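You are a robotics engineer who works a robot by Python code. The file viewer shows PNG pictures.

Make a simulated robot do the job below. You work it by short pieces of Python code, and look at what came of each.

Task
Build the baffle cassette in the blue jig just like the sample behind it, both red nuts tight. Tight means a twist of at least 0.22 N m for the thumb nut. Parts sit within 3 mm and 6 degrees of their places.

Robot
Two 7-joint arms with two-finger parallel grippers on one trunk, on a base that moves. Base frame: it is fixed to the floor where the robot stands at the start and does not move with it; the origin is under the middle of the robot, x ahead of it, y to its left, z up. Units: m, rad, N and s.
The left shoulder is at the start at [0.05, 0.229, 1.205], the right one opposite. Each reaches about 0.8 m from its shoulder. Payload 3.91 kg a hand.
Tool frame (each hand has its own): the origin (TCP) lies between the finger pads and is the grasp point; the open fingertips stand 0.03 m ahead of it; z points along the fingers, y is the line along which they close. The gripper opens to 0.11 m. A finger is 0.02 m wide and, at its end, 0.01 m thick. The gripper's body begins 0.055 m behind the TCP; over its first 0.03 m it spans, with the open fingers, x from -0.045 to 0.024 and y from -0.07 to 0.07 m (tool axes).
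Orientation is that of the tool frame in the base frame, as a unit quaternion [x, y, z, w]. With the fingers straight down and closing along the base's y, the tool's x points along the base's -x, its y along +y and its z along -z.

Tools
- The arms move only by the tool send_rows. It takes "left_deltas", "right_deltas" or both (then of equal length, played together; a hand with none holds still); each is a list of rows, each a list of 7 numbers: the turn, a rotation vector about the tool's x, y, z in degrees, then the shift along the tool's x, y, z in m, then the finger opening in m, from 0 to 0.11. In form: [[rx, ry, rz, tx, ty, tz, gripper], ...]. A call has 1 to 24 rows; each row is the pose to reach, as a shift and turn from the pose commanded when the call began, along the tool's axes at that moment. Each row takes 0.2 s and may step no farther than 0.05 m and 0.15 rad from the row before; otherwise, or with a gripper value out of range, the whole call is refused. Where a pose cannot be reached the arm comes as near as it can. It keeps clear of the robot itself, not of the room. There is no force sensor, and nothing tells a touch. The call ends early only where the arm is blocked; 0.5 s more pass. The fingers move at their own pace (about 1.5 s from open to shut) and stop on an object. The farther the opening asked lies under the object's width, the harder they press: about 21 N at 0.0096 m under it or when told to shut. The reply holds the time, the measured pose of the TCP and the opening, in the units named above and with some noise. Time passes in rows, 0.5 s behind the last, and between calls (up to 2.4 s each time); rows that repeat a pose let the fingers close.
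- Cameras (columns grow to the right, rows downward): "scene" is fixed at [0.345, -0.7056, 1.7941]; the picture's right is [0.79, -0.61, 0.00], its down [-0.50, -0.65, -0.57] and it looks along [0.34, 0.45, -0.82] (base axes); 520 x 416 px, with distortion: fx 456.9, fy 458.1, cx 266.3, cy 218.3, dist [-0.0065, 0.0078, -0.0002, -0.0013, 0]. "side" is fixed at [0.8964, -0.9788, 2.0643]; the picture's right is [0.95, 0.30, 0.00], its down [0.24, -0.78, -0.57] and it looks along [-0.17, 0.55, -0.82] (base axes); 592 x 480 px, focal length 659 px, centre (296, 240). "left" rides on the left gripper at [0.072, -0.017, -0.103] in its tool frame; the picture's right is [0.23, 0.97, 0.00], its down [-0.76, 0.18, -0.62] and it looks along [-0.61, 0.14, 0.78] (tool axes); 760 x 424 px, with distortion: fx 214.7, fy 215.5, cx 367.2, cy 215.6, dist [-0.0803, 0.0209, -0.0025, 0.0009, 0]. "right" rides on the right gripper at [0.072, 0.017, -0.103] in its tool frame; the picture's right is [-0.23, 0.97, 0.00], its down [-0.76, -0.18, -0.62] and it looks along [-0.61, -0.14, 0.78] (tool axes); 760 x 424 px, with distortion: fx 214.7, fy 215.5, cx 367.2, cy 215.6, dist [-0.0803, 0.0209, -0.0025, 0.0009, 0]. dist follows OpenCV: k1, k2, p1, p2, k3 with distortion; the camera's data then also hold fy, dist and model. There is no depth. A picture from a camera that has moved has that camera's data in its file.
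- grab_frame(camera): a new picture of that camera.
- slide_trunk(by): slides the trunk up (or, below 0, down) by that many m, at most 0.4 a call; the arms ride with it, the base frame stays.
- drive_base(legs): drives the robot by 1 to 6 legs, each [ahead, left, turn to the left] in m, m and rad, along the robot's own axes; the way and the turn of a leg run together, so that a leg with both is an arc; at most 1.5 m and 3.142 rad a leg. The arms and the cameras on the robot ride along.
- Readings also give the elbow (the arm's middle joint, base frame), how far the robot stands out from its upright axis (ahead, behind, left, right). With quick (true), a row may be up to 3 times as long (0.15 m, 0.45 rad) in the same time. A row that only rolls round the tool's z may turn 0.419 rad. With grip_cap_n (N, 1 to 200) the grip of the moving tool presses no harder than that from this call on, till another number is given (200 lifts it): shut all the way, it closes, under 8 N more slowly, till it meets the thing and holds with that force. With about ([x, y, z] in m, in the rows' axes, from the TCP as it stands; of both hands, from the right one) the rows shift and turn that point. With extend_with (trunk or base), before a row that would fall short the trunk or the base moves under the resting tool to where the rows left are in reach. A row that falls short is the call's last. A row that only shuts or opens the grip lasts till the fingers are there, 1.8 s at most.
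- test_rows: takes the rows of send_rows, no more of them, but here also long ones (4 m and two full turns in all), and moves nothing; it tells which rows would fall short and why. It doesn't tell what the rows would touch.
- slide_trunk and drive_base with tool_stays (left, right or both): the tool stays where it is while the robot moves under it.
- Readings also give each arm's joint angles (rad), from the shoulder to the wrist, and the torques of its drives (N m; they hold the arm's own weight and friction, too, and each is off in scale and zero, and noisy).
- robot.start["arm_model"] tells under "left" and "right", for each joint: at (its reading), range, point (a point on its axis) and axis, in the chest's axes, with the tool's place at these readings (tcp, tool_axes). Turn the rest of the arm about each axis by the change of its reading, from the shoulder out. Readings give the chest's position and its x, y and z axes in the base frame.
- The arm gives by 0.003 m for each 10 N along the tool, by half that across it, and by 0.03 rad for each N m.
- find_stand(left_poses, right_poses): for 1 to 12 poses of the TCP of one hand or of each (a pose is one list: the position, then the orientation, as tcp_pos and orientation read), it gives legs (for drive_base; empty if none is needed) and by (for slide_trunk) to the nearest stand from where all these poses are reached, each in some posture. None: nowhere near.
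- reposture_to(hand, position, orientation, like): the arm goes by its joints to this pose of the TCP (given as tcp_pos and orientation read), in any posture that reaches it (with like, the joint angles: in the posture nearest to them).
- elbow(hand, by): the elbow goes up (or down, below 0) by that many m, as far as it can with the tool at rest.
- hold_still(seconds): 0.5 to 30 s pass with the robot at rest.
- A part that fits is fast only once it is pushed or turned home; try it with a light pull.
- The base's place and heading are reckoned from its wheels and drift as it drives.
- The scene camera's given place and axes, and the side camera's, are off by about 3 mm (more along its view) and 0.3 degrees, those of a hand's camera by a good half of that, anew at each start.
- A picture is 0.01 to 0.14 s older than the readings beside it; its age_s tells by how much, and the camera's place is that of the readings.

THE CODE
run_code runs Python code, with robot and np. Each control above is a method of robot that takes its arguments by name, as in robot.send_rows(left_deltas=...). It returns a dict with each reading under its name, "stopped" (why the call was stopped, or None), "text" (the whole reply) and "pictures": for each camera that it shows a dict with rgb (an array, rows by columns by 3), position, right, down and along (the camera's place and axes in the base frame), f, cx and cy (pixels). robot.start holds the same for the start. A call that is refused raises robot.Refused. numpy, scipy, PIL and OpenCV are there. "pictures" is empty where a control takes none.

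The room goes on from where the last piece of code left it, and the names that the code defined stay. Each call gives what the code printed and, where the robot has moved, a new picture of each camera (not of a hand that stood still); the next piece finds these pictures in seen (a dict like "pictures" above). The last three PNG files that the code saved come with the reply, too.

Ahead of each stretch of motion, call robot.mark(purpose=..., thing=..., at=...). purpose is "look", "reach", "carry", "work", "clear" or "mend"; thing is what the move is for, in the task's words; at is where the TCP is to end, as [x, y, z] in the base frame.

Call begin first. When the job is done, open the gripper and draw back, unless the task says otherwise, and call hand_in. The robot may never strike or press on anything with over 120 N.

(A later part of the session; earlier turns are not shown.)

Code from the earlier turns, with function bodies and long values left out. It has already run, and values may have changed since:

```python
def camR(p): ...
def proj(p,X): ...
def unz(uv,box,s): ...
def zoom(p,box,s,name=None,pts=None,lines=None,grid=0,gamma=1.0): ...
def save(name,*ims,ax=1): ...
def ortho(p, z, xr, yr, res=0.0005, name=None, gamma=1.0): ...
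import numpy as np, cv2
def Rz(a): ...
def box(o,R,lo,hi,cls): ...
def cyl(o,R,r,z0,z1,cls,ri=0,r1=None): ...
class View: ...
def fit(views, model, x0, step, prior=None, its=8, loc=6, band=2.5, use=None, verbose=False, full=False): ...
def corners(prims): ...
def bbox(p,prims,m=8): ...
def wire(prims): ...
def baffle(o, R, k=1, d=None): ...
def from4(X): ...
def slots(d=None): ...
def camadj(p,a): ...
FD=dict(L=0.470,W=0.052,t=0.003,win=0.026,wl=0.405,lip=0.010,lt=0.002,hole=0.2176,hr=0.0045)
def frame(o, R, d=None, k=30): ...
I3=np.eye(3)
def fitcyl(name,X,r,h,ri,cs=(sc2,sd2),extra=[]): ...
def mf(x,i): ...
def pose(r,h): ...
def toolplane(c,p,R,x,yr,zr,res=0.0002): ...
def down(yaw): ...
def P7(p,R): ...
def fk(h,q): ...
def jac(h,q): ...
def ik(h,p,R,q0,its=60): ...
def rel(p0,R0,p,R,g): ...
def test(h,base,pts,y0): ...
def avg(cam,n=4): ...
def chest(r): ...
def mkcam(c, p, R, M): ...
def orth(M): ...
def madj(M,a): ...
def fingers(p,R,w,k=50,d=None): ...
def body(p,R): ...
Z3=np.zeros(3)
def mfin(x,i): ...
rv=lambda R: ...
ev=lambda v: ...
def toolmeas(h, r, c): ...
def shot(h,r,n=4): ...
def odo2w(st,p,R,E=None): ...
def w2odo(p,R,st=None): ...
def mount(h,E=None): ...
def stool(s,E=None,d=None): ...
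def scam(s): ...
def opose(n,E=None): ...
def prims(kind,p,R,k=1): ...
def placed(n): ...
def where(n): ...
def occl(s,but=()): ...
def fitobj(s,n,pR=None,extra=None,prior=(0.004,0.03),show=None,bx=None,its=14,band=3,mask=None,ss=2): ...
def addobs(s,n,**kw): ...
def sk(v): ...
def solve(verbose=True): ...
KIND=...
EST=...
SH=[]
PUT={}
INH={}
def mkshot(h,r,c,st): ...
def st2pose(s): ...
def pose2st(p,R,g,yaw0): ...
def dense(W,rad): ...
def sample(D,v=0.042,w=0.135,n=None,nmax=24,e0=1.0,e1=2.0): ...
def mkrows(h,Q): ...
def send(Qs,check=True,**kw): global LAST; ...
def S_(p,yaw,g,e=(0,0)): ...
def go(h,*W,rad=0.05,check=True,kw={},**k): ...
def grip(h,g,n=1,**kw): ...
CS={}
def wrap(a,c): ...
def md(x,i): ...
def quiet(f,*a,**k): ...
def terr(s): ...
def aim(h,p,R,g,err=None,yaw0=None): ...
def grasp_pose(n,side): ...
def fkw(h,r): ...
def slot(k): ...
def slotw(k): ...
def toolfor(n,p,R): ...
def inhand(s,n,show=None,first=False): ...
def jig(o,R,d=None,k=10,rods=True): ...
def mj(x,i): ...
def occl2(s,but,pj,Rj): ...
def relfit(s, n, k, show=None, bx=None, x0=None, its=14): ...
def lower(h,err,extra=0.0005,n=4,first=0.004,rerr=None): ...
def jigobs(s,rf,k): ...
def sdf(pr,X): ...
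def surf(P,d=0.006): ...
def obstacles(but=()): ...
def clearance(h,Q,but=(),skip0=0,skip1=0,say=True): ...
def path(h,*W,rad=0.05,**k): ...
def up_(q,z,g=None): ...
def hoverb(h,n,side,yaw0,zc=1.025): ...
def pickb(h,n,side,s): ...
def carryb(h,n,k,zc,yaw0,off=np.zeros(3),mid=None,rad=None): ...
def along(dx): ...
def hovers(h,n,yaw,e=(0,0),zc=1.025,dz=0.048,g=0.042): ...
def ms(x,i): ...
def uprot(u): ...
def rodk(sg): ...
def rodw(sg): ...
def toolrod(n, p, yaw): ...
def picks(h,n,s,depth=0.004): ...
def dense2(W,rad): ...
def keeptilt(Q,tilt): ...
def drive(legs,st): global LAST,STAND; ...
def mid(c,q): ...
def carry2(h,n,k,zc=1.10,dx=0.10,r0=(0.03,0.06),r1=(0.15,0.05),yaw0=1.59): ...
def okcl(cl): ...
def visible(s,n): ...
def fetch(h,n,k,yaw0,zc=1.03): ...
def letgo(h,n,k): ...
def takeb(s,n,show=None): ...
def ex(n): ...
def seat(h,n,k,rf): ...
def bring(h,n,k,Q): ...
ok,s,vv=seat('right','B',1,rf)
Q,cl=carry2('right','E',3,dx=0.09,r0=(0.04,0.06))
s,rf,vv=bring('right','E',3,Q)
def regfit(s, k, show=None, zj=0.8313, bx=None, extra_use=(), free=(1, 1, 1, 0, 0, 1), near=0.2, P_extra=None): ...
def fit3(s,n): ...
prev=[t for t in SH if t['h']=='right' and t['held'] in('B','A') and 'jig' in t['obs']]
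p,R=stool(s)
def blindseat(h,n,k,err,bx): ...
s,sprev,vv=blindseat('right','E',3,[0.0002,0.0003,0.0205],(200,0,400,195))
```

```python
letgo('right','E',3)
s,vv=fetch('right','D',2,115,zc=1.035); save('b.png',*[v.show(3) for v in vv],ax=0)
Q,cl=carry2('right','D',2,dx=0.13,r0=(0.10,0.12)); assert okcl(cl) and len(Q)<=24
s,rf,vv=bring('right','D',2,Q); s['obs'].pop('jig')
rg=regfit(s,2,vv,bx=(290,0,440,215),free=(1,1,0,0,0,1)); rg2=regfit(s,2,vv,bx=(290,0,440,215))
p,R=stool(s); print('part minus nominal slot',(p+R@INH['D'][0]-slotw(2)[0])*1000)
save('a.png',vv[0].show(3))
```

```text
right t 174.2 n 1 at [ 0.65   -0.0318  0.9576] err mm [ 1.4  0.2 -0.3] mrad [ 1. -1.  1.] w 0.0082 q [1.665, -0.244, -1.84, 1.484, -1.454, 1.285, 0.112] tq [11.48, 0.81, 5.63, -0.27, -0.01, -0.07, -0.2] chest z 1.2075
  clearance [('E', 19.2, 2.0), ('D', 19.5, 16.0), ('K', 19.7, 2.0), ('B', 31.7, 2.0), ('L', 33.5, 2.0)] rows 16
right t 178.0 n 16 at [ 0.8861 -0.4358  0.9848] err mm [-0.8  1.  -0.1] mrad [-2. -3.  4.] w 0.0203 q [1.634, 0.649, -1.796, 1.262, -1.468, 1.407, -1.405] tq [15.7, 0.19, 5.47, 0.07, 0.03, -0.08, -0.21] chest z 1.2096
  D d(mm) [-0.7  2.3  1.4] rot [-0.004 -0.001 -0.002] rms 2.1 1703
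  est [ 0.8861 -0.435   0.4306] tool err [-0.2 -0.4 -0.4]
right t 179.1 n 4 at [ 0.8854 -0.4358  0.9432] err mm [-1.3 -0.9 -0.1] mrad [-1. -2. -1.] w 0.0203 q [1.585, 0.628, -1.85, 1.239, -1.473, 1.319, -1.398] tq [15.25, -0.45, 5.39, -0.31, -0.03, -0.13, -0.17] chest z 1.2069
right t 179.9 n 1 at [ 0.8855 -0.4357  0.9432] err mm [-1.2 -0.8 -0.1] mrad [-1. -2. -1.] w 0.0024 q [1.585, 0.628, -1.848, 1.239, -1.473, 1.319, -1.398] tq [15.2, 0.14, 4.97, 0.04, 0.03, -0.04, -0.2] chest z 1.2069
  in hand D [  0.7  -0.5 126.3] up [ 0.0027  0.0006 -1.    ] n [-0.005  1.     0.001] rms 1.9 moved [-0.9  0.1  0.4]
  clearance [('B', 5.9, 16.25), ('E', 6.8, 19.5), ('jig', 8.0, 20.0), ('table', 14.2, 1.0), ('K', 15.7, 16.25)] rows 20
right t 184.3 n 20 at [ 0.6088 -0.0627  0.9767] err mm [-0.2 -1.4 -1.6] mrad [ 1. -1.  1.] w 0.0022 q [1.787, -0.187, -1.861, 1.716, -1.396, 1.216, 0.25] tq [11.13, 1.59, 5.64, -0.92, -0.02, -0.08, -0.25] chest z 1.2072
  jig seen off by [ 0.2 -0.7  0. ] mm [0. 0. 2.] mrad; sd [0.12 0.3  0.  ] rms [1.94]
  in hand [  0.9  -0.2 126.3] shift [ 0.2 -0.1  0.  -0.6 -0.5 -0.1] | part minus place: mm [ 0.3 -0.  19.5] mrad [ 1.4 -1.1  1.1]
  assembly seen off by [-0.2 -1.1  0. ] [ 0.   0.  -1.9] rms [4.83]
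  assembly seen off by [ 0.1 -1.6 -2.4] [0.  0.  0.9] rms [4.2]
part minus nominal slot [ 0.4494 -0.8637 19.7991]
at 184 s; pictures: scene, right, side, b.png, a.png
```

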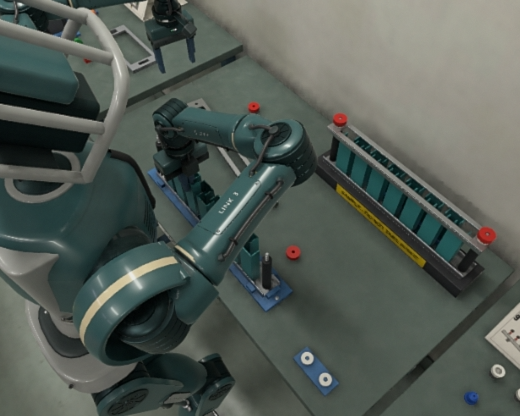

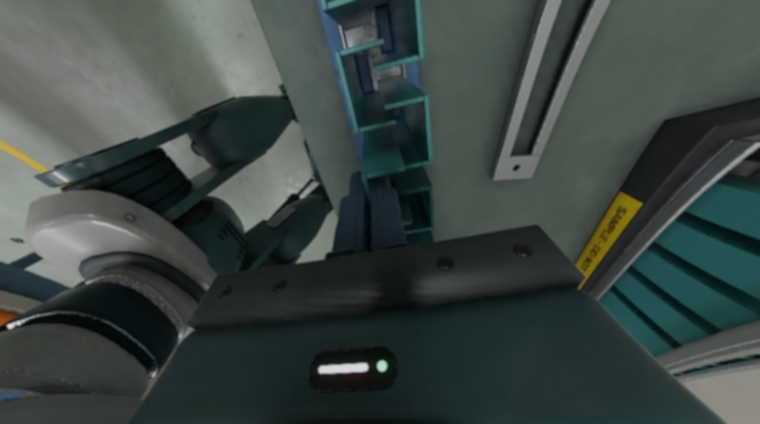

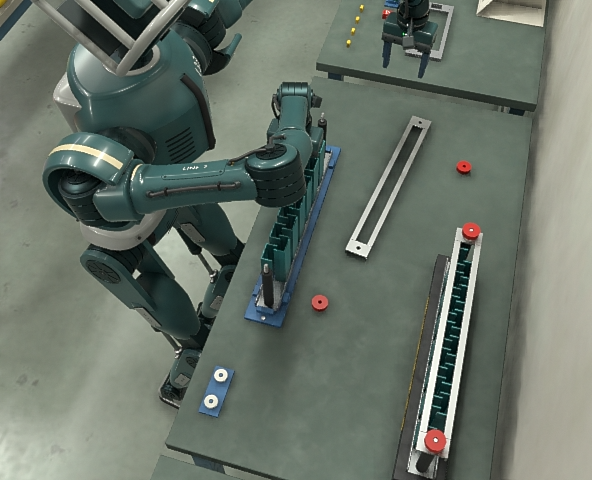

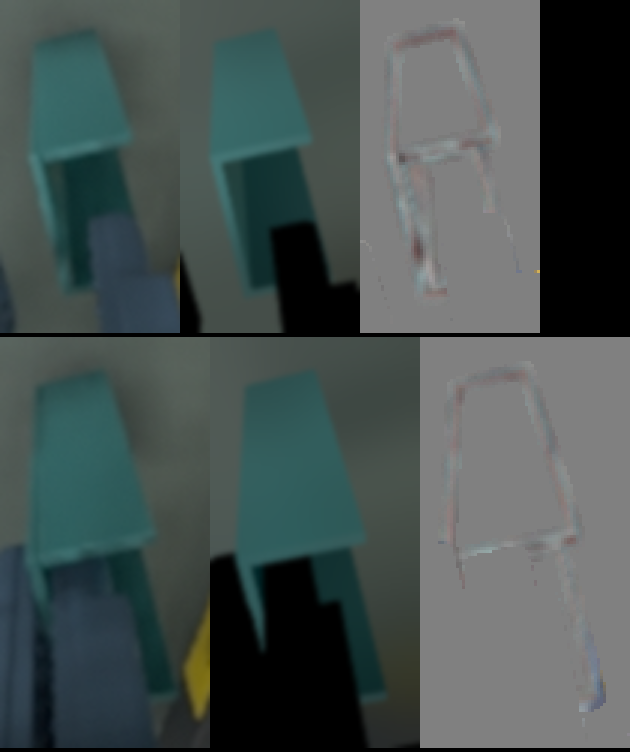

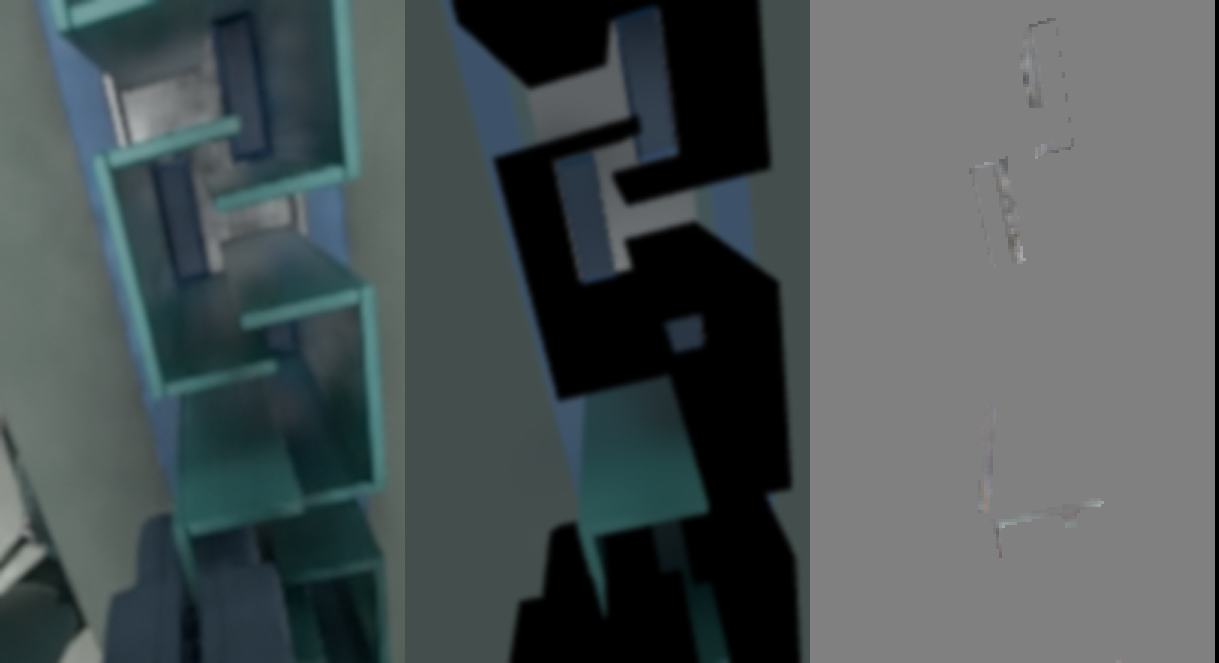

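```python
s,sprev,vv=blindseat('right','D',2,[0.0003,0.0002,0.0197],(290,0,440,215))
save('a.png',zoom(sprev['c'],(330,100,440,240),6,gamma=0.7),zoom(s['c'],(330,100,440,240),6,gamma=0.7))
```

```text
right t 185.4 n 4 at [ 0.6089 -0.0628  0.9585] err mm [ 0.2 -1.3 -0.1] mrad [3. 0. 1.] w 0.0022 q [1.758, -0.197, -1.897, 1.709, -1.428, 1.189, 0.257] tq [11.18, 1.49, 5.8, -0.23, -0.09, -0.07, -0.21] chest z 1.2072
  assembly seen off by [-0.9 -0.8  0. ] [ 0.   0.  -3.5] rms [4.67]
  part minus place [ 0.3243 -0.317   1.6497]
at 185 s; pictures: scene, right, side, a.png
```

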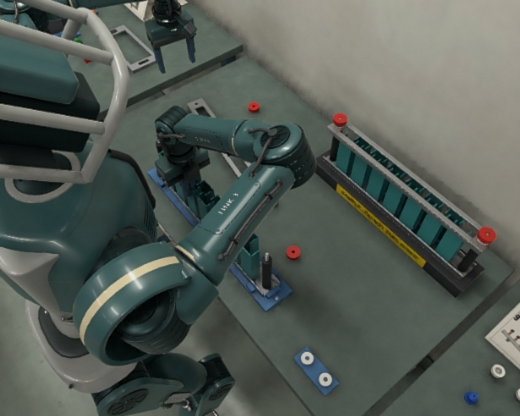

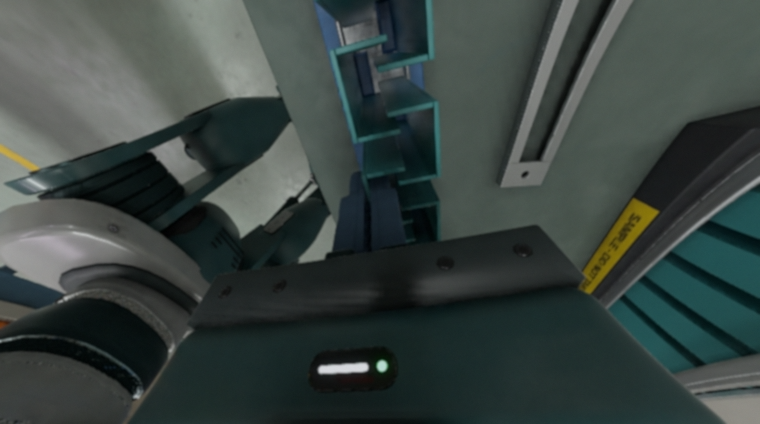

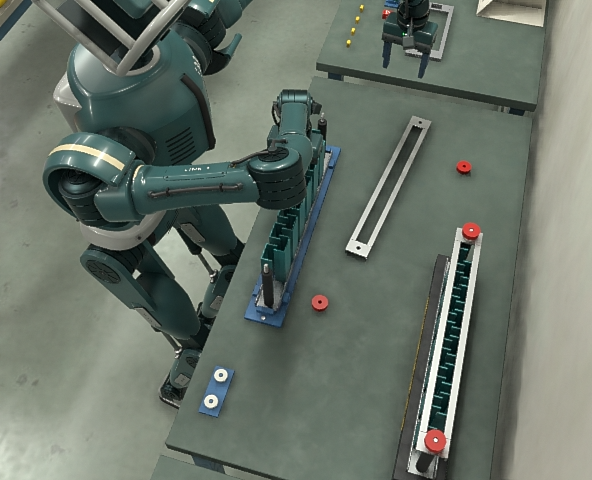

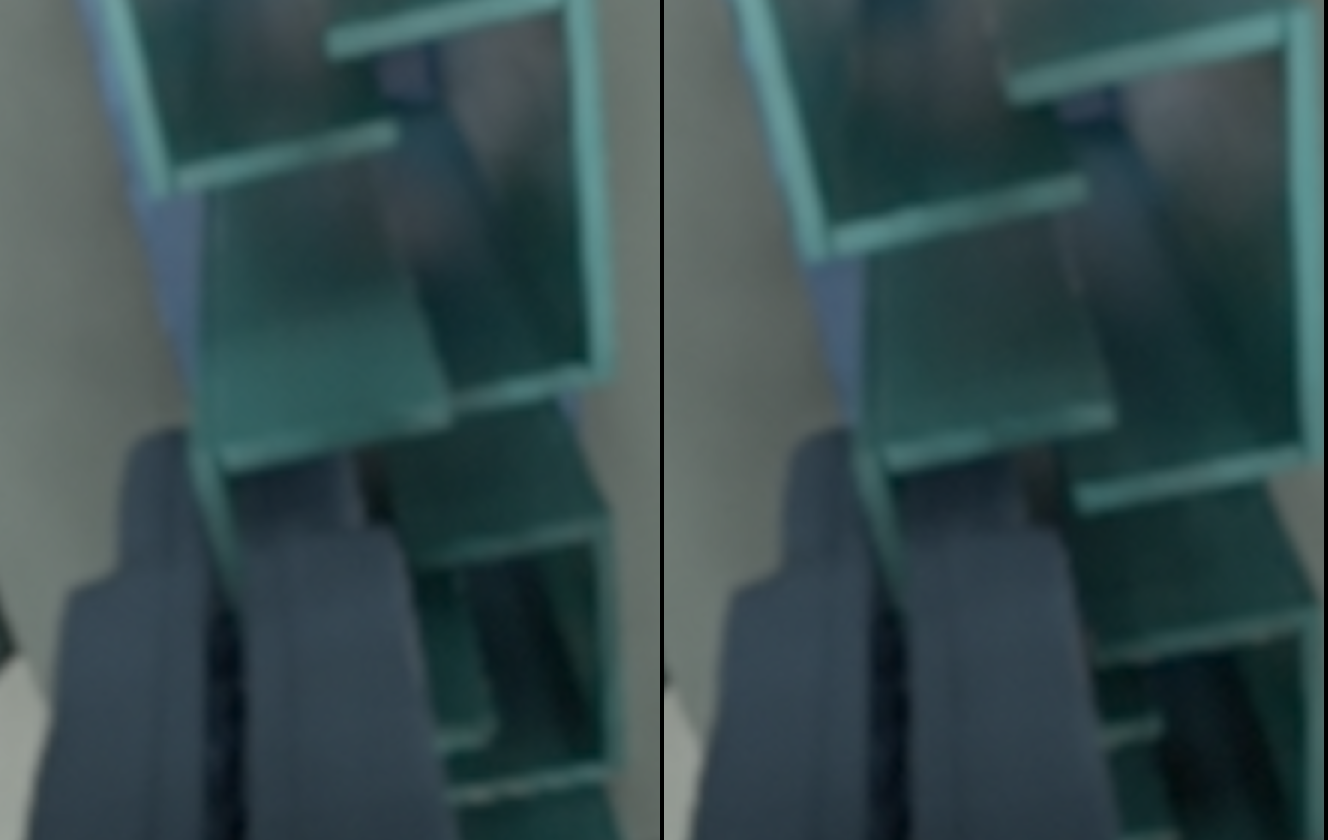

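```python
letgo('right','D',2); solve()
for h in('left','right'):
    print(h,[(i,t['w']) for i,t in enumerate(SH) if t['h']==h and t['held'] is None])
```

```text
right t 186.0 n 1 at [ 0.6088 -0.0628  0.9586] err mm [ 0.1 -1.3  0. ] mrad [3. 0. 1.] w 0.0082 q [1.758, -0.197, -1.897, 1.709, -1.428, 1.189, 0.258] tq [10.99, 1.54, 5.61, -0.54, 0.03, -0.05, -0.25] chest z 1.2072
mounts [ 1.8283  0.4588 -0.0772  4.102   2.5155  0.6817] [1.3328 0.4726 0.197  3.6798 6.5026 3.1611]
jig [ 0.6298 -0.117   0.0211] {'table': 0.816, 'jig': 0.831, 'frame': 0.832, 'nut': 0.8342, 'washer': 0.8358} stands {1: array([0., 0., 0.]), 0: array([ 1.5,  0.8, -0.5]), 2: array([-0.4,  0.4, -0.2])}
chi [2.6, 1.3, 1.8, 0.7, 1.0, 0.5, 0.6, 0.5, 0.7, 0.4, 3.0, 0.5, 0.3, 0.2, 0.5, 0.7, 0.7, 0.8, 1.4, 0.7, 0.5, 1.2, 0.6, 0.8, 1.8, 0.6, 0.6, 0.6, 0.6, 0.8, 0.6, 0.8, 1.0, 0.7, 0.7, 0.8, 0.4, 0.4, 0.7, 0.6, 0.7, 0.4, 0.6, 0.6, 0.5, 0.5, 1.0, 1.3, 0.4, 0.5] last d [ 0.0926 -0.3081  0.0008 -0.0261 -0.0063  0.0019]
left [(0, 0.11), (2, 0.11), (4, 0.0205), (8, 0.0119), (9, 0.0202), (13, 0.0423), (14, 0.0423), (19, 0.0413), (27, 0.0205), (32, 0.0775)]
right [(1, 0.11), (3, 0.11), (21, 0.1099), (23, 0.1099), (31, 0.0198), (36, 0.0202), (40, 0.0201), (44, 0.0199), (48, 0.0079), (49, 0.0202), (53, 0.0201), (57, 0.0203), (61, 0.02), (65, 0.0206), (69, 0.0203)]
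at 186 s; pictures: scene, right, side
```

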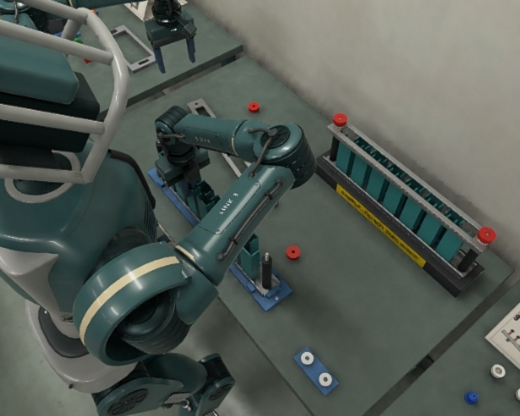

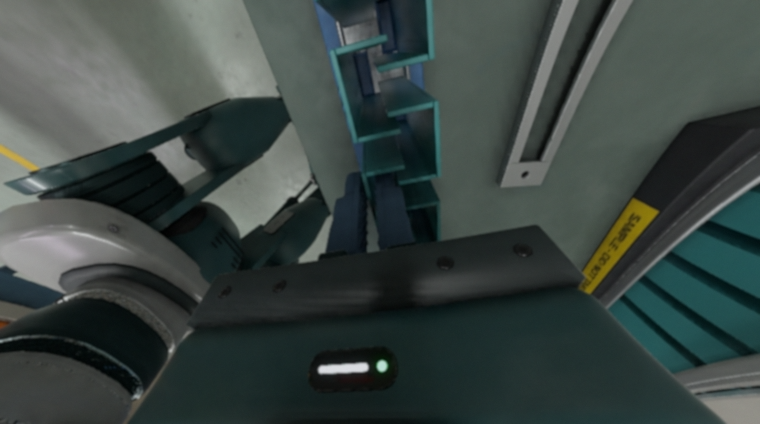

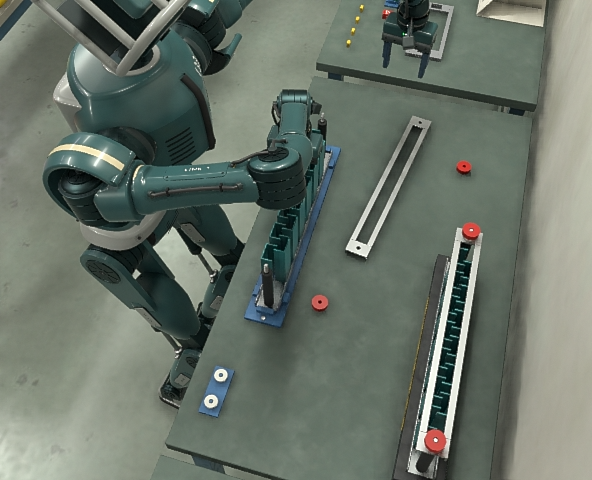

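```python
def fing2(x,w):
    d=dict(fw=x[3],ft=x[4],f2=x[5],zs=x[6],cz=0.003,cy=0.0025,cx=0.0006)
    return fingers(x[:3],I3,w+x[7],d=d)+body(Z3,I3)
for h,idx in(('left',[0,2,4,13,19,27]),('right',[3,21,23,31,49,57,69])):
    vs=[];ws=[]
    for i in idx:
        t=SH[i]; q=mkcam(t['c'],Z3,I3,mount(h))
        for f in(0,1):
            P=fingers(Z3,I3,t['w'])[2*f:2*f+1]; C=corners(P); C[:,2]=np.maximum(C[:,2],-0.025); u=proj(q,C)
            v=View(q,(*(u.min(0)-8),*(u.max(0)+8)),2,0.9)
            rgb=v.img; v.mask=~(cv2.dilate(((rgb[...,1]-rgb[...,0]>25)&(rgb[...,1]>=rgb[...,2]-4)).astype(np.uint8),np.ones((5,5),np.uint8))>0)
            vs.append(v); ws.append(t['w'])
    x,s_,r_=fit(vs,lambda x,i:fing2(x,ws[i]),[0.001,0,0.002,0.02,0.0095,0.014,0.002,0.001],[.0003,.0003,.0005,.0004,.0003,.0003,.0006,.0004],[.003]*8,its=25,loc=8,band=3)
    print(h,'finger offset',x[:3]*1000,'fw ft f2 zs dw',x[3:]*1000,s_*1000,r_)
# frame profile
fs=[(i,t) for i,t in enumerate(SH) if i in(4,6,13,14,32,len(SH)-2,len(SH)-6,len(SH)-10,len(SH)-14,44,46,51)]
ims=[]
for i,t in fs:
    c=scam(t); pf,Rf=opose('frame'); e=pf+Rf@[0,0.22*(1 if t['h']=='left' else -1),0]; u=proj(c,e)
    if (e-c['position'])@c['along']>0.05 and 20<u[0]<740 and 10<u[1]<230: print(i,t['h'],u,np.linalg.norm(e-c['position'])); ims.append(zoom(c,(u[0]-40,u[1]-45,u[0]+40,u[1]+30),4,gamma=0.8))
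save('a.png',np.concatenate(ims[:4],1),np.concatenate(ims[4:8],1),ax=0)
```

```text
left finger offset [1.4904 0.0565 1.8675] fw ft f2 zs dw [19.2855  9.1788 13.6802  0.7691  1.0494] [0.0307 0.0119 0.0689 0.035  0.0333 0.0247 0.0864 0.0301] [8.56 4.67 7.19 3.09 7.96 7.31 5.54 7.72 3.21 2.84 7.1  4.  ]
right finger offset [ 1.3398 -0.4551  2.38  ] fw ft f2 zs dw [19.1775  9.174  13.6687  1.0236  1.1952] [0.0216 0.0072 0.0574 0.0322 0.0298 0.0201 0.0834 0.0236] [2.13 2.01 7.9  1.97 3.5  7.32 5.11 3.98 2.86 4.79 4.81 2.98 2.18 3.72]
4 left [232.8734 135.9331] 0.32478672156957045
13 left [431.7536 115.656 ] 0.2708185330496947
14 left [443.8523 132.3147] 0.22500569507623952
32 left [325.6599 142.9175] 0.3551954395402451
44 right [ 91.2521 208.6222] 0.5456612970997815
46 right [495.426   45.5994] 0.27252783246773904
51 right [535.1434  65.9993] 0.2953035404225731
59 right [524.5867 126.1939] 0.3076176273574464
63 right [484.5598 154.9095] 0.3033348730792557
67 right [481.5457 193.4865] 0.3315240619893734
71 right [515.3138 169.4507] 0.33124462838483393
at 186 s; pictures: a.png
```

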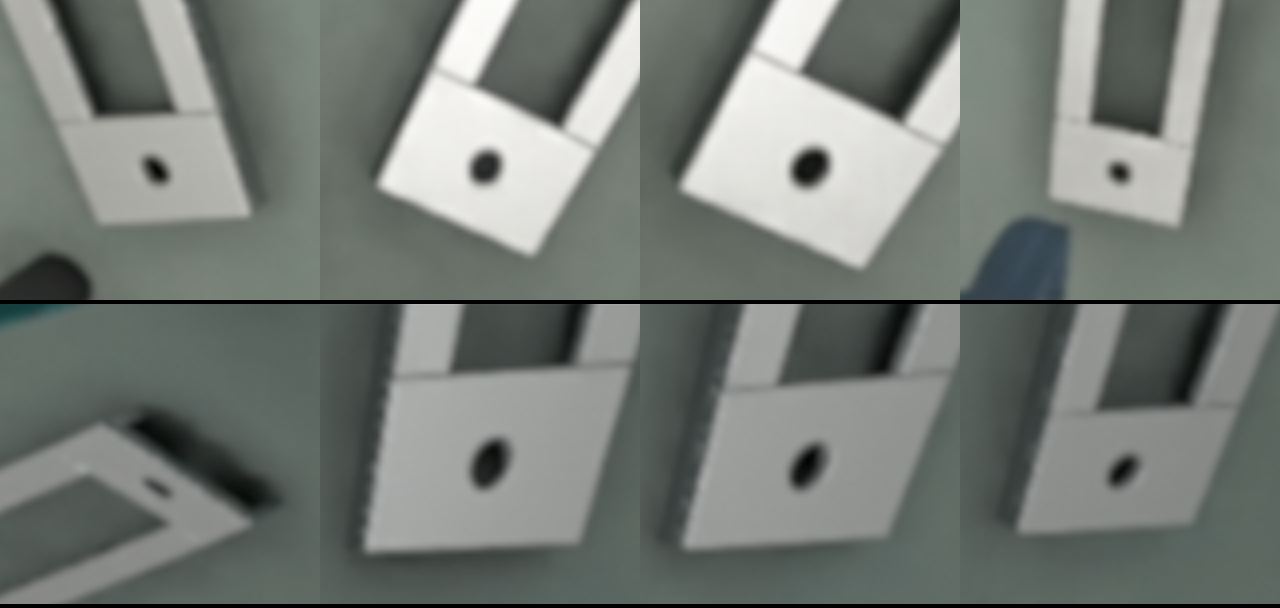

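```python
open('/workdir/m4.py','w').write('''
def frame(o,R,d=None,k=30):
    # origin: centre of the top face
    d=d or FD; o=np.asarray(o)
    if np.isscalar(R): R=Rz(R)
    c=(lambda *a:[k+i for i in a]) if k>0 else (lambda *a:[-1]*len(a))
    P=[]
    for s in(-1,1):
        P.append(box(o,R,(s*d['win']/2,-d['wl']/2,-d['t']),(s*d['W']/2,d['wl']/2,0),c(*((1,7) if s<0 else (6,2)),3,3,0,0)))
        P.append(box(o,R,(-d['W']/2,s*d['wl']/2,-d['t']),(d['W']/2,s*d['L']/2,0),c(1,2,*((4,3) if s<0 else (3,4)),0,0)))
        P.append(box(o,R,(s*(d['Wl']/2-d['lt']),-d['L']/2,-d['lip']),(s*d['Wl']/2,d['L']/2,-d['t']),c(*((1,8) if s<0 else (8,2)),4,4,0,0)))
        P.append(cyl(o+R@[0,s*d['hole'],0],R,d['hr'],-.0001,0.00005,c(5,5,5)))
    return P
''')
exec(open('/workdir/m4.py').read()); FD.update(Wl=0.0525,t=0.004,lip=0.0155)
idx=[14,13,4,46,51,59,63,21]; ts=[SH[i] for i in idx]; cams=[scam(t) for t in ts]; ocs=[fingers(*stool(t),t['w'],k=-1)+body(*stool(t)) for t in ts]
pf,Rf=opose('frame'); fk_=['L','W','t','win','wl','lip','hole','hr','Wl']; nk=len(fk_)
def mf(x,i):
    d=dict(FD); d.update(zip(fk_,x[:nk])); a=x[nk+4+3*i:nk+7+3*i]
    return frame(pf+x[nk:nk+3],Rz(x[nk+3])@Rf,d)+ocs[i],camadj(cams[i],np.r_[a[:2],0,0,0,a[2]])
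vs=[]
for t,c in zip(ts,cams):
    sg=1 if t['h']=='left' else -1; C=pf+np.array([[a,sg*y,z] for a in(-.03,.03) for y in(0.12,0.24) for z in(0,-.016)])@Rf.T; u=proj(c,C); vs.append(View(c,(*(u.min(0)-8),*(u.max(0)+8)),3,0.9))
x0=np.r_[[FD[k] for k in fk_],np.zeros(4+3*len(ts))]
x,s_,r_=fit(vs,mf,x0,np.r_[[.0005]*nk,.0005,.0005,.0007,.002,[.0005,.0005,.002]*len(ts)],np.r_[[.002]*nk,.003,.003,.002,.01,[.0004,.0004,.001]*len(ts)],its=14,loc=12,band=3,dep=lambda i,j:j<nk+4 or (j-nk-4)//3==i)
print({k:round(float(a)*1000,1) for k,a in zip(fk_,x)},x[nk:nk+4]*1000,np.round(x[nk+4:].reshape(-1,3)*1000,1),r_); xfr=x
save('a.png',*[v.show(3) for v in (vs[0],vs[3],vs[5])],ax=0)
```

```text
{'L': 465.0, 'W': 52.7, 't': 0.2, 'win': 27.3, 'wl': 400.6, 'lip': 13.4, 'hole': 216.4, 'hr': 4.5, 'Wl': 53.2} [ 0.1457  0.1433  0.0569 -1.7842] [[ 0.5  0.4 -0. ]
 [-0.1  0.1 -1.4]
 [ 0.2  0.1 -0.1]
 [-0.6  0.   0.2]
 [-0.1 -0.3  1.2]
 [ 0.2 -0.7  1.1]
 [-0.8 -0.4  0.2]
 [ 0.8  0.8  0.4]] [10.94  9.88  7.83  5.35  5.88  5.02  5.38  5.61]
at 186 s; pictures: a.png
```

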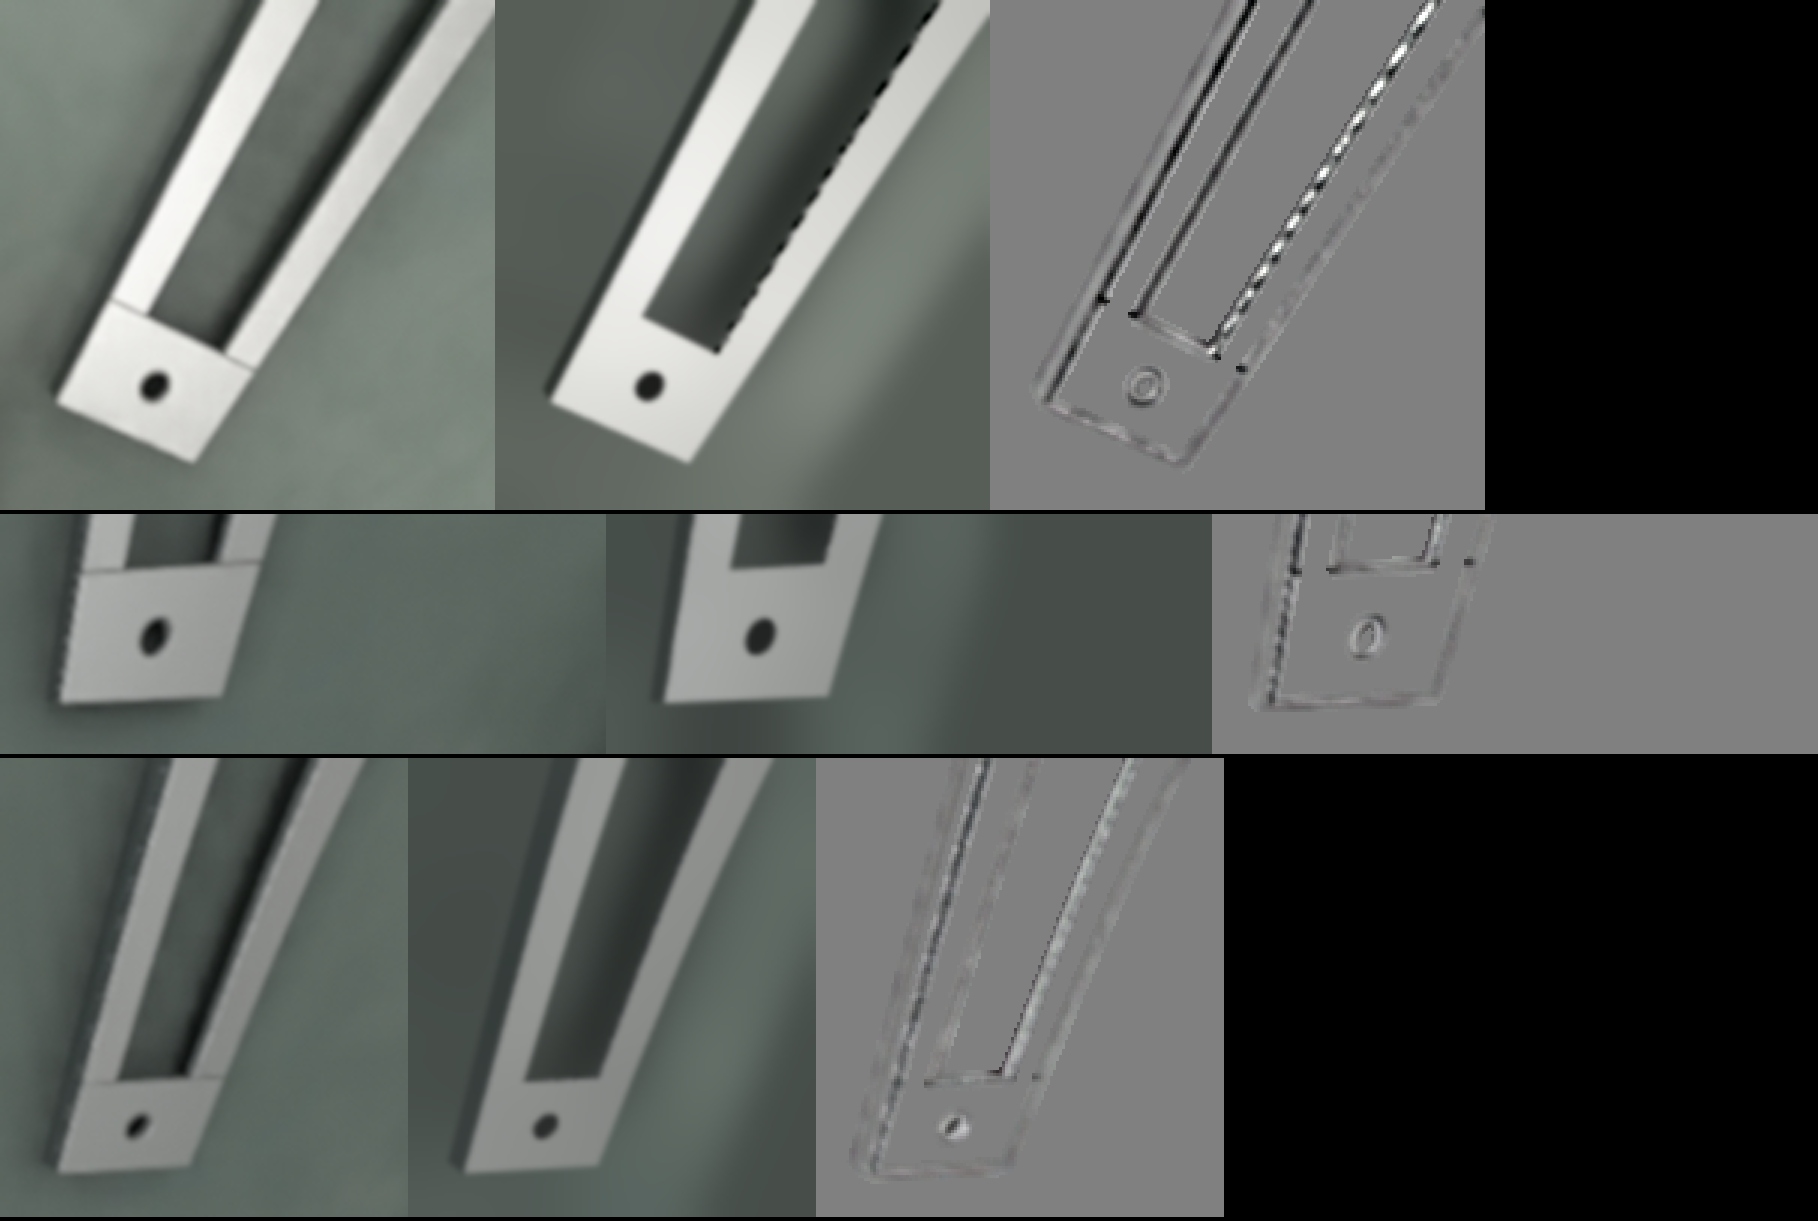

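```python
FD.update(L=0.465,W=0.0525,win=0.0275,wl=0.4006,hole=0.2164,hr=0.0045,Wl=0.053,t=0.004,lip=0.0145)
src=open('/workdir/g.py').read()
EST['o']['frame']=EST['o']['frame']+np.array([xfr[9],xfr[10],xfr[12]])
FOFF=np.array([0.0014,0,0.0021])
_f=fingers
def fingers(p,R,w,k=50,d=None,_f=_f): return _f(p+R@FOFF,R,w+0.0005,k,d)
pf,Rf=opose('frame'); yf=EST['o']['frame'][2]
HOL={'left':pf+Rf@[0,FD['hole'],0],'right':pf+Rf@[0,-FD['hole'],0]}
YW={'left':yf-np.pi/2,'right':yf+np.pi/2}
q={h:aim(h,HOL[h]+[0,0,0.062],down(YW[h]),0.076) for h in HOL}
c=CS['right']; w=up_(q['right'],1.02); QR=path('right',up_(c,1.04),w,q['right'],rad=[(0.03,0.06),(0.08,0.08)],e1=2.5)
QL=path('left',up_(q['left'],1.02),q['left'],rad=[(0.08,0.08)],n=len(QR),e0=3,e1=3)
clearance('right',QR,skip0=2); clearance('left',QL)
robot.mark(purpose='reach',thing='top frame',at=[float(v) for v in HOL['right']+[0,0,0.02]])
r=send({'left':QL,'right':QR}); ss_={h:shot(h,r) for h in HOL}
def endfit(s,show=None,pR=None,freez=False,prior=(0.003,0.01)):
    # the frame's near end in one hand picture: returns the hole's centre (top face) and the axes
    h=s['h']; sg=1 if h=='left' else -1; cam=scam(s); p,R=stool(s); ph,Rh=pR
    oc=fingers(p,R,s['w'],k=-1)+body(p,R)
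    def pz(x): return ph+x[:3],ev(x[3:])@Rh
    def mod(x,i):
        a,b=pz(x); return frame(a-b@[0,sg*FD['hole'],0],b)+oc
    C=ph+np.array([[a,sg*y,z] for a in(-.03,.03) for y in(-0.07,0.02) for z in(0,-.016)])@Rh.T; u=proj(cam,C)
    v=View(cam,(*(u.min(0)-8),*(u.max(0)+8)),2,0.9)
    st=np.array([.0003,.0003,.0005*freez,0,0,.004]); pr=[prior[0]]*3+[prior[1]]*3
    x,_,_=fit([v],mod,np.zeros(6),st*[1,1,0,1,1,1],pr,its=7,loc=20,band=5)
    x,sd_,rms=fit([v],mod,np.zeros(6),st,pr,xs=x,its=8,loc=10,band=2.5)
    a,b=pz(x); print(' ',h,'hole',a,'moved',np.round(x*1000,1),'in tool',np.round((a-p)@R*1000,1),'rms',rms)
    if show is not None: show.append(v)
    return a,b
vv=[]; HM={}
for h in HOL:
    endfit(ss_[h],vv,(HOL[h],Rf),True); HM[h]=endfit(ss_[h],vv,(HOL[h],Rf)); print(terr(ss_[h]))
save('a.png',vv[1].show(3),vv[3].show(3),ax=0)
```

```text
clearance [('B', 16.8, 2.0), ('E', 16.8, 2.0), ('D', 16.9, 2.0), ('K', 30.2, 2.0), ('frame', 32.2, 11.0)] rows 11
  clearance [('frame', 32.2, 11.0), ('table', 45.9, 11.0), ('next bench', 90.8, 11.0), ('nutL', 118.3, 11.0), ('rods', 174.8, 0.0)] rows 11
left t 189.2 n 11 at [0.8354 0.2883 0.8952] err mm [-2.3  0.2  1.2] mrad [ 4. -2.  2.] w 0.0755 q [1.531, 0.988, -1.957, 1.103, -1.396, 1.187, -1.614] tq [12.66, 1.44, 5.19, -1.17, -0.08, 0.06, 0.03] chest z 1.2074
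right t 189.2 n 11 at [ 0.7839 -0.1421  0.8941] err mm [ 0.9 -0.9  0.1] mrad [ 4.  1. -2.] w 0.0753 q [1.583, 0.005, -2.007, 1.3, -1.433, 1.152, -0.176] tq [15.05, 0.51, 5.25, -0.36, 0.06, -0.04, -0.25] chest z 1.2074
  left hole [0.8376 0.2876 0.8321] moved [ 0.2 -0.9  0.1  0.   0.  -1.2] in tool [ 0.6 -2.1 62.8] rms [9.01]
  left hole [0.8376 0.2876 0.832 ] moved [ 0.2 -0.9  0.   0.   0.  -1.3] in tool [ 0.6 -2.1 62.9] rms [9.03]
(array([-0.002 , -0.0002,  0.0009]), array([ 0.0027, -0.0028, -0.0002]))
  right hole [ 0.7829 -0.1421  0.831 ] moved [ 0.3 -1.3 -0.9  0.   0.  -2. ] in tool [ 0.9 -0.8 63.9] rms [8.29]
  right hole [ 0.783  -0.1417  0.832 ] moved [ 0.4 -0.9  0.   0.   0.  -1.7] in tool [ 1.2 -0.7 63. ] rms [8.62]
(array([ 0.0009, -0.0024,  0.001 ]), array([ 0.0019, -0.0006,  0.0002]))
at 189 s; pictures: scene, right, left, side, a.png
```

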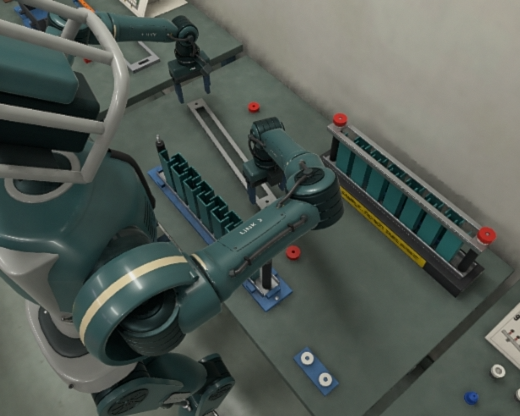

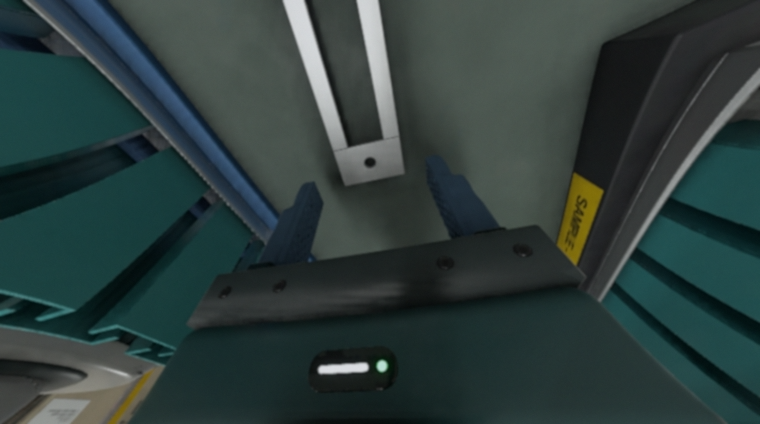

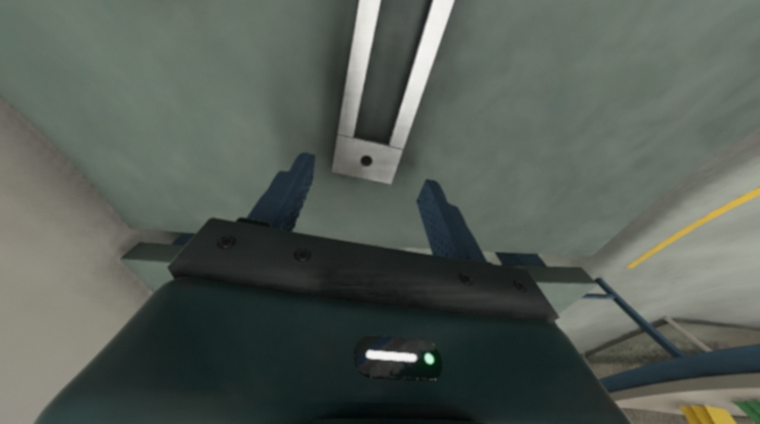

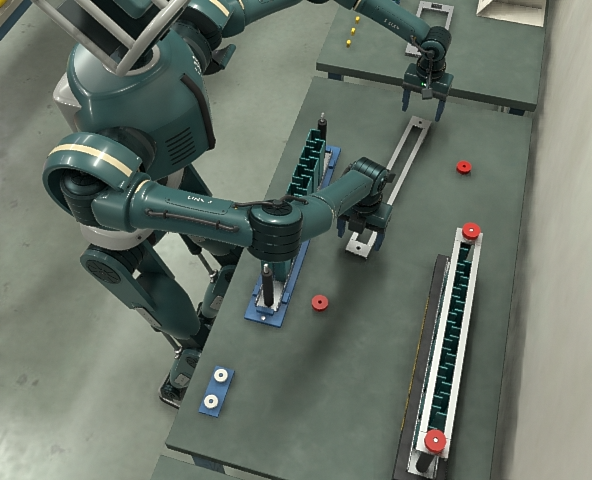

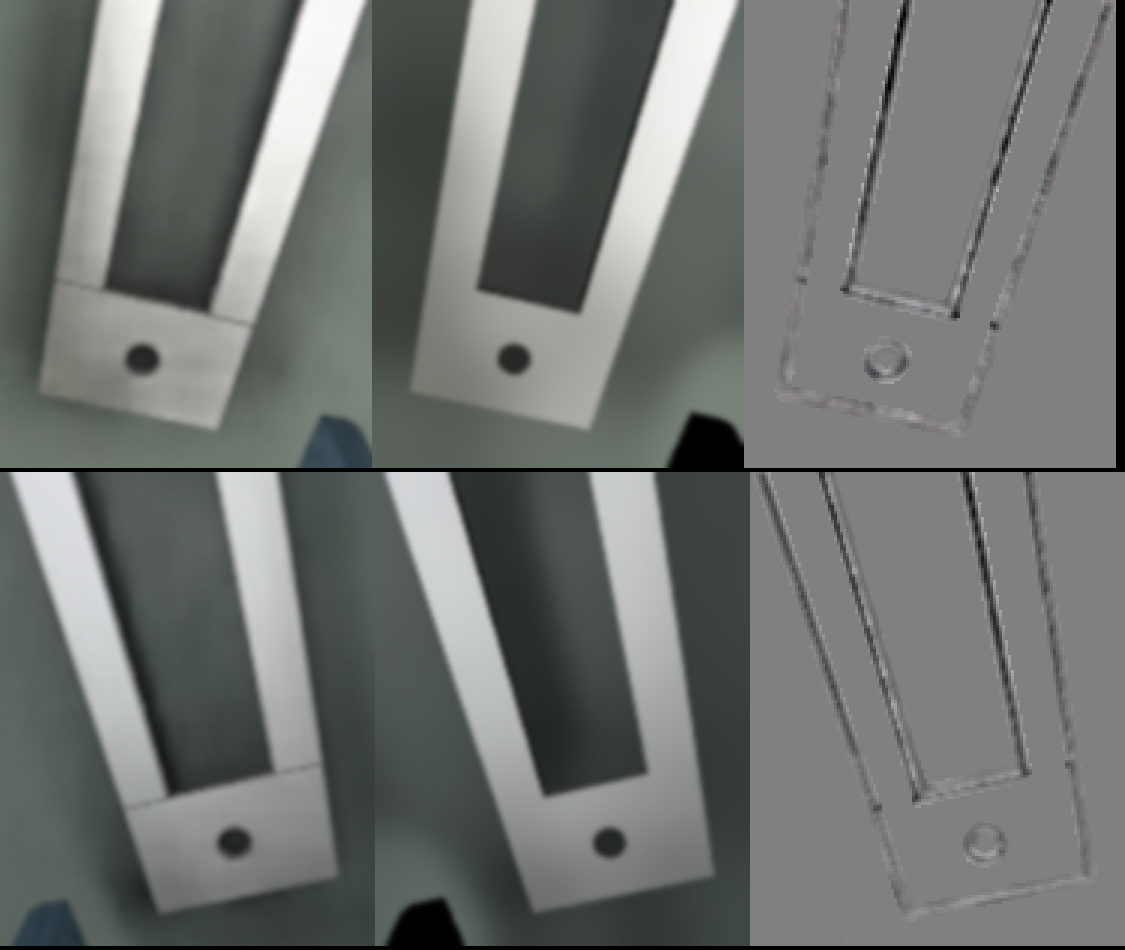

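```python
FD.update(win=0.0283,W=0.0522,hole=0.2174,L=0.467,wl=0.4026)
Qs={}
for h in HOL:
    e=terr(ss_[h]); c=CS[h]; a,b=HM[h]; yw=np.arctan2(HM['left'][0][1]-HM['right'][0][1],HM['left'][0][0]-HM['right'][0][0])-np.pi/2+(YW[h]-yf)
    q=aim(h,a+[0,0,0.0205],down(yw),0.076,(e[0],e[1]*[0,0,0.5])); q[4:6]=c[4:6]; print(q-c)
    Qs[h]=np.array([up_(q,c[2]+(q[2]-c[2])*f) for f in(0.25,0.6,0.85,0.96,1)])
r=send(Qs)
def grip2(g,**kw):
    Qs={}
    for h in('left','right'): q=CS[h].copy(); q[6]=g; Qs[h]=np.array([q])
    return send(Qs,False,**kw)
r=grip2(0.0); ss_={h:shot(h,r) for h in HOL}; vv=[]; FH={}
for h in HOL:
    endfit(ss_[h],vv,HM[h],True); a,b=endfit(ss_[h],vv,HM[h]); p,R=stool(ss_[h]); FH[h]=((a-p)@R,R.T@b)
save('a.png',vv[1].show(2),vv[3].show(2),ax=0)
```

```text
[ 0.0021 -0.0007 -0.0424  0.0006  0.      0.      0.    ]
[-0.0005  0.0014 -0.0425  0.0004  0.      0.      0.    ]
left t 190.5 n 5 at [0.8374 0.2886 0.8523] err mm [-2.5  1.1  0.8] mrad [ 4. -2.  2.] w 0.0755 q [1.426, 0.932, -1.944, 1.007, -1.374, 1.11, -1.653] tq [12.49, 1.74, 4.75, -1.14, -0.07, -0.03, 0.02] chest z 1.2074
right t 190.5 n 5 at [ 0.7818 -0.1406  0.8513] err mm [-0.7 -0.9 -0.2] mrad [ 4.  1. -2.] w 0.0753 q [1.496, -0.028, -2.046, 1.225, -1.477, 1.098, -0.192] tq [14.51, -0.66, 4.8, -0.21, -0.04, -0.17, -0.21] chest z 1.2074
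left t 191.8 n 1 at [0.8375 0.2885 0.8523] err mm [-2.4  1.   0.8] mrad [ 4. -2.  2.] w 0.0521 q [1.426, 0.932, -1.944, 1.007, -1.374, 1.11, -1.653] tq [12.59, 2.15, 4.76, -1.02, -0.04, 0.01, 0.05] chest z 1.2074
right t 191.8 n 1 at [ 0.7819 -0.1406  0.8513] err mm [-0.6 -0.9 -0.2] mrad [ 4.  1. -2.] w 0.052 q [1.496, -0.028, -2.046, 1.225, -1.477, 1.098, -0.192] tq [14.68, -0.24, 4.7, -0.04, -0.01, -0.13, -0.22] chest z 1.2074
  left hole [0.8371 0.289  0.8314] moved [-0.5  1.4 -0.6  0.   0.   0.8] in tool [ 1.3  0.2 20.6] rms [5.78]
  left hole [0.8371 0.2887 0.832 ] moved [-0.5  1.1  0.   0.   0.   1.2] in tool [ 1.6  0.2 20. ] rms [6.27]
  right hole [ 0.7815 -0.1416  0.8329] moved [-1.5  0.2  0.9  0.   0.  -2.4] in tool [-0.4 -0.7 19.9] rms [5.08]
  right hole [ 0.7814 -0.142   0.832 ] moved [-1.5 -0.3  0.   0.   0.   0.3] in tool [-0.8 -0.7 20.8] rms [6.87]
at 192 s; pictures: scene, right, left, side, a.png
```

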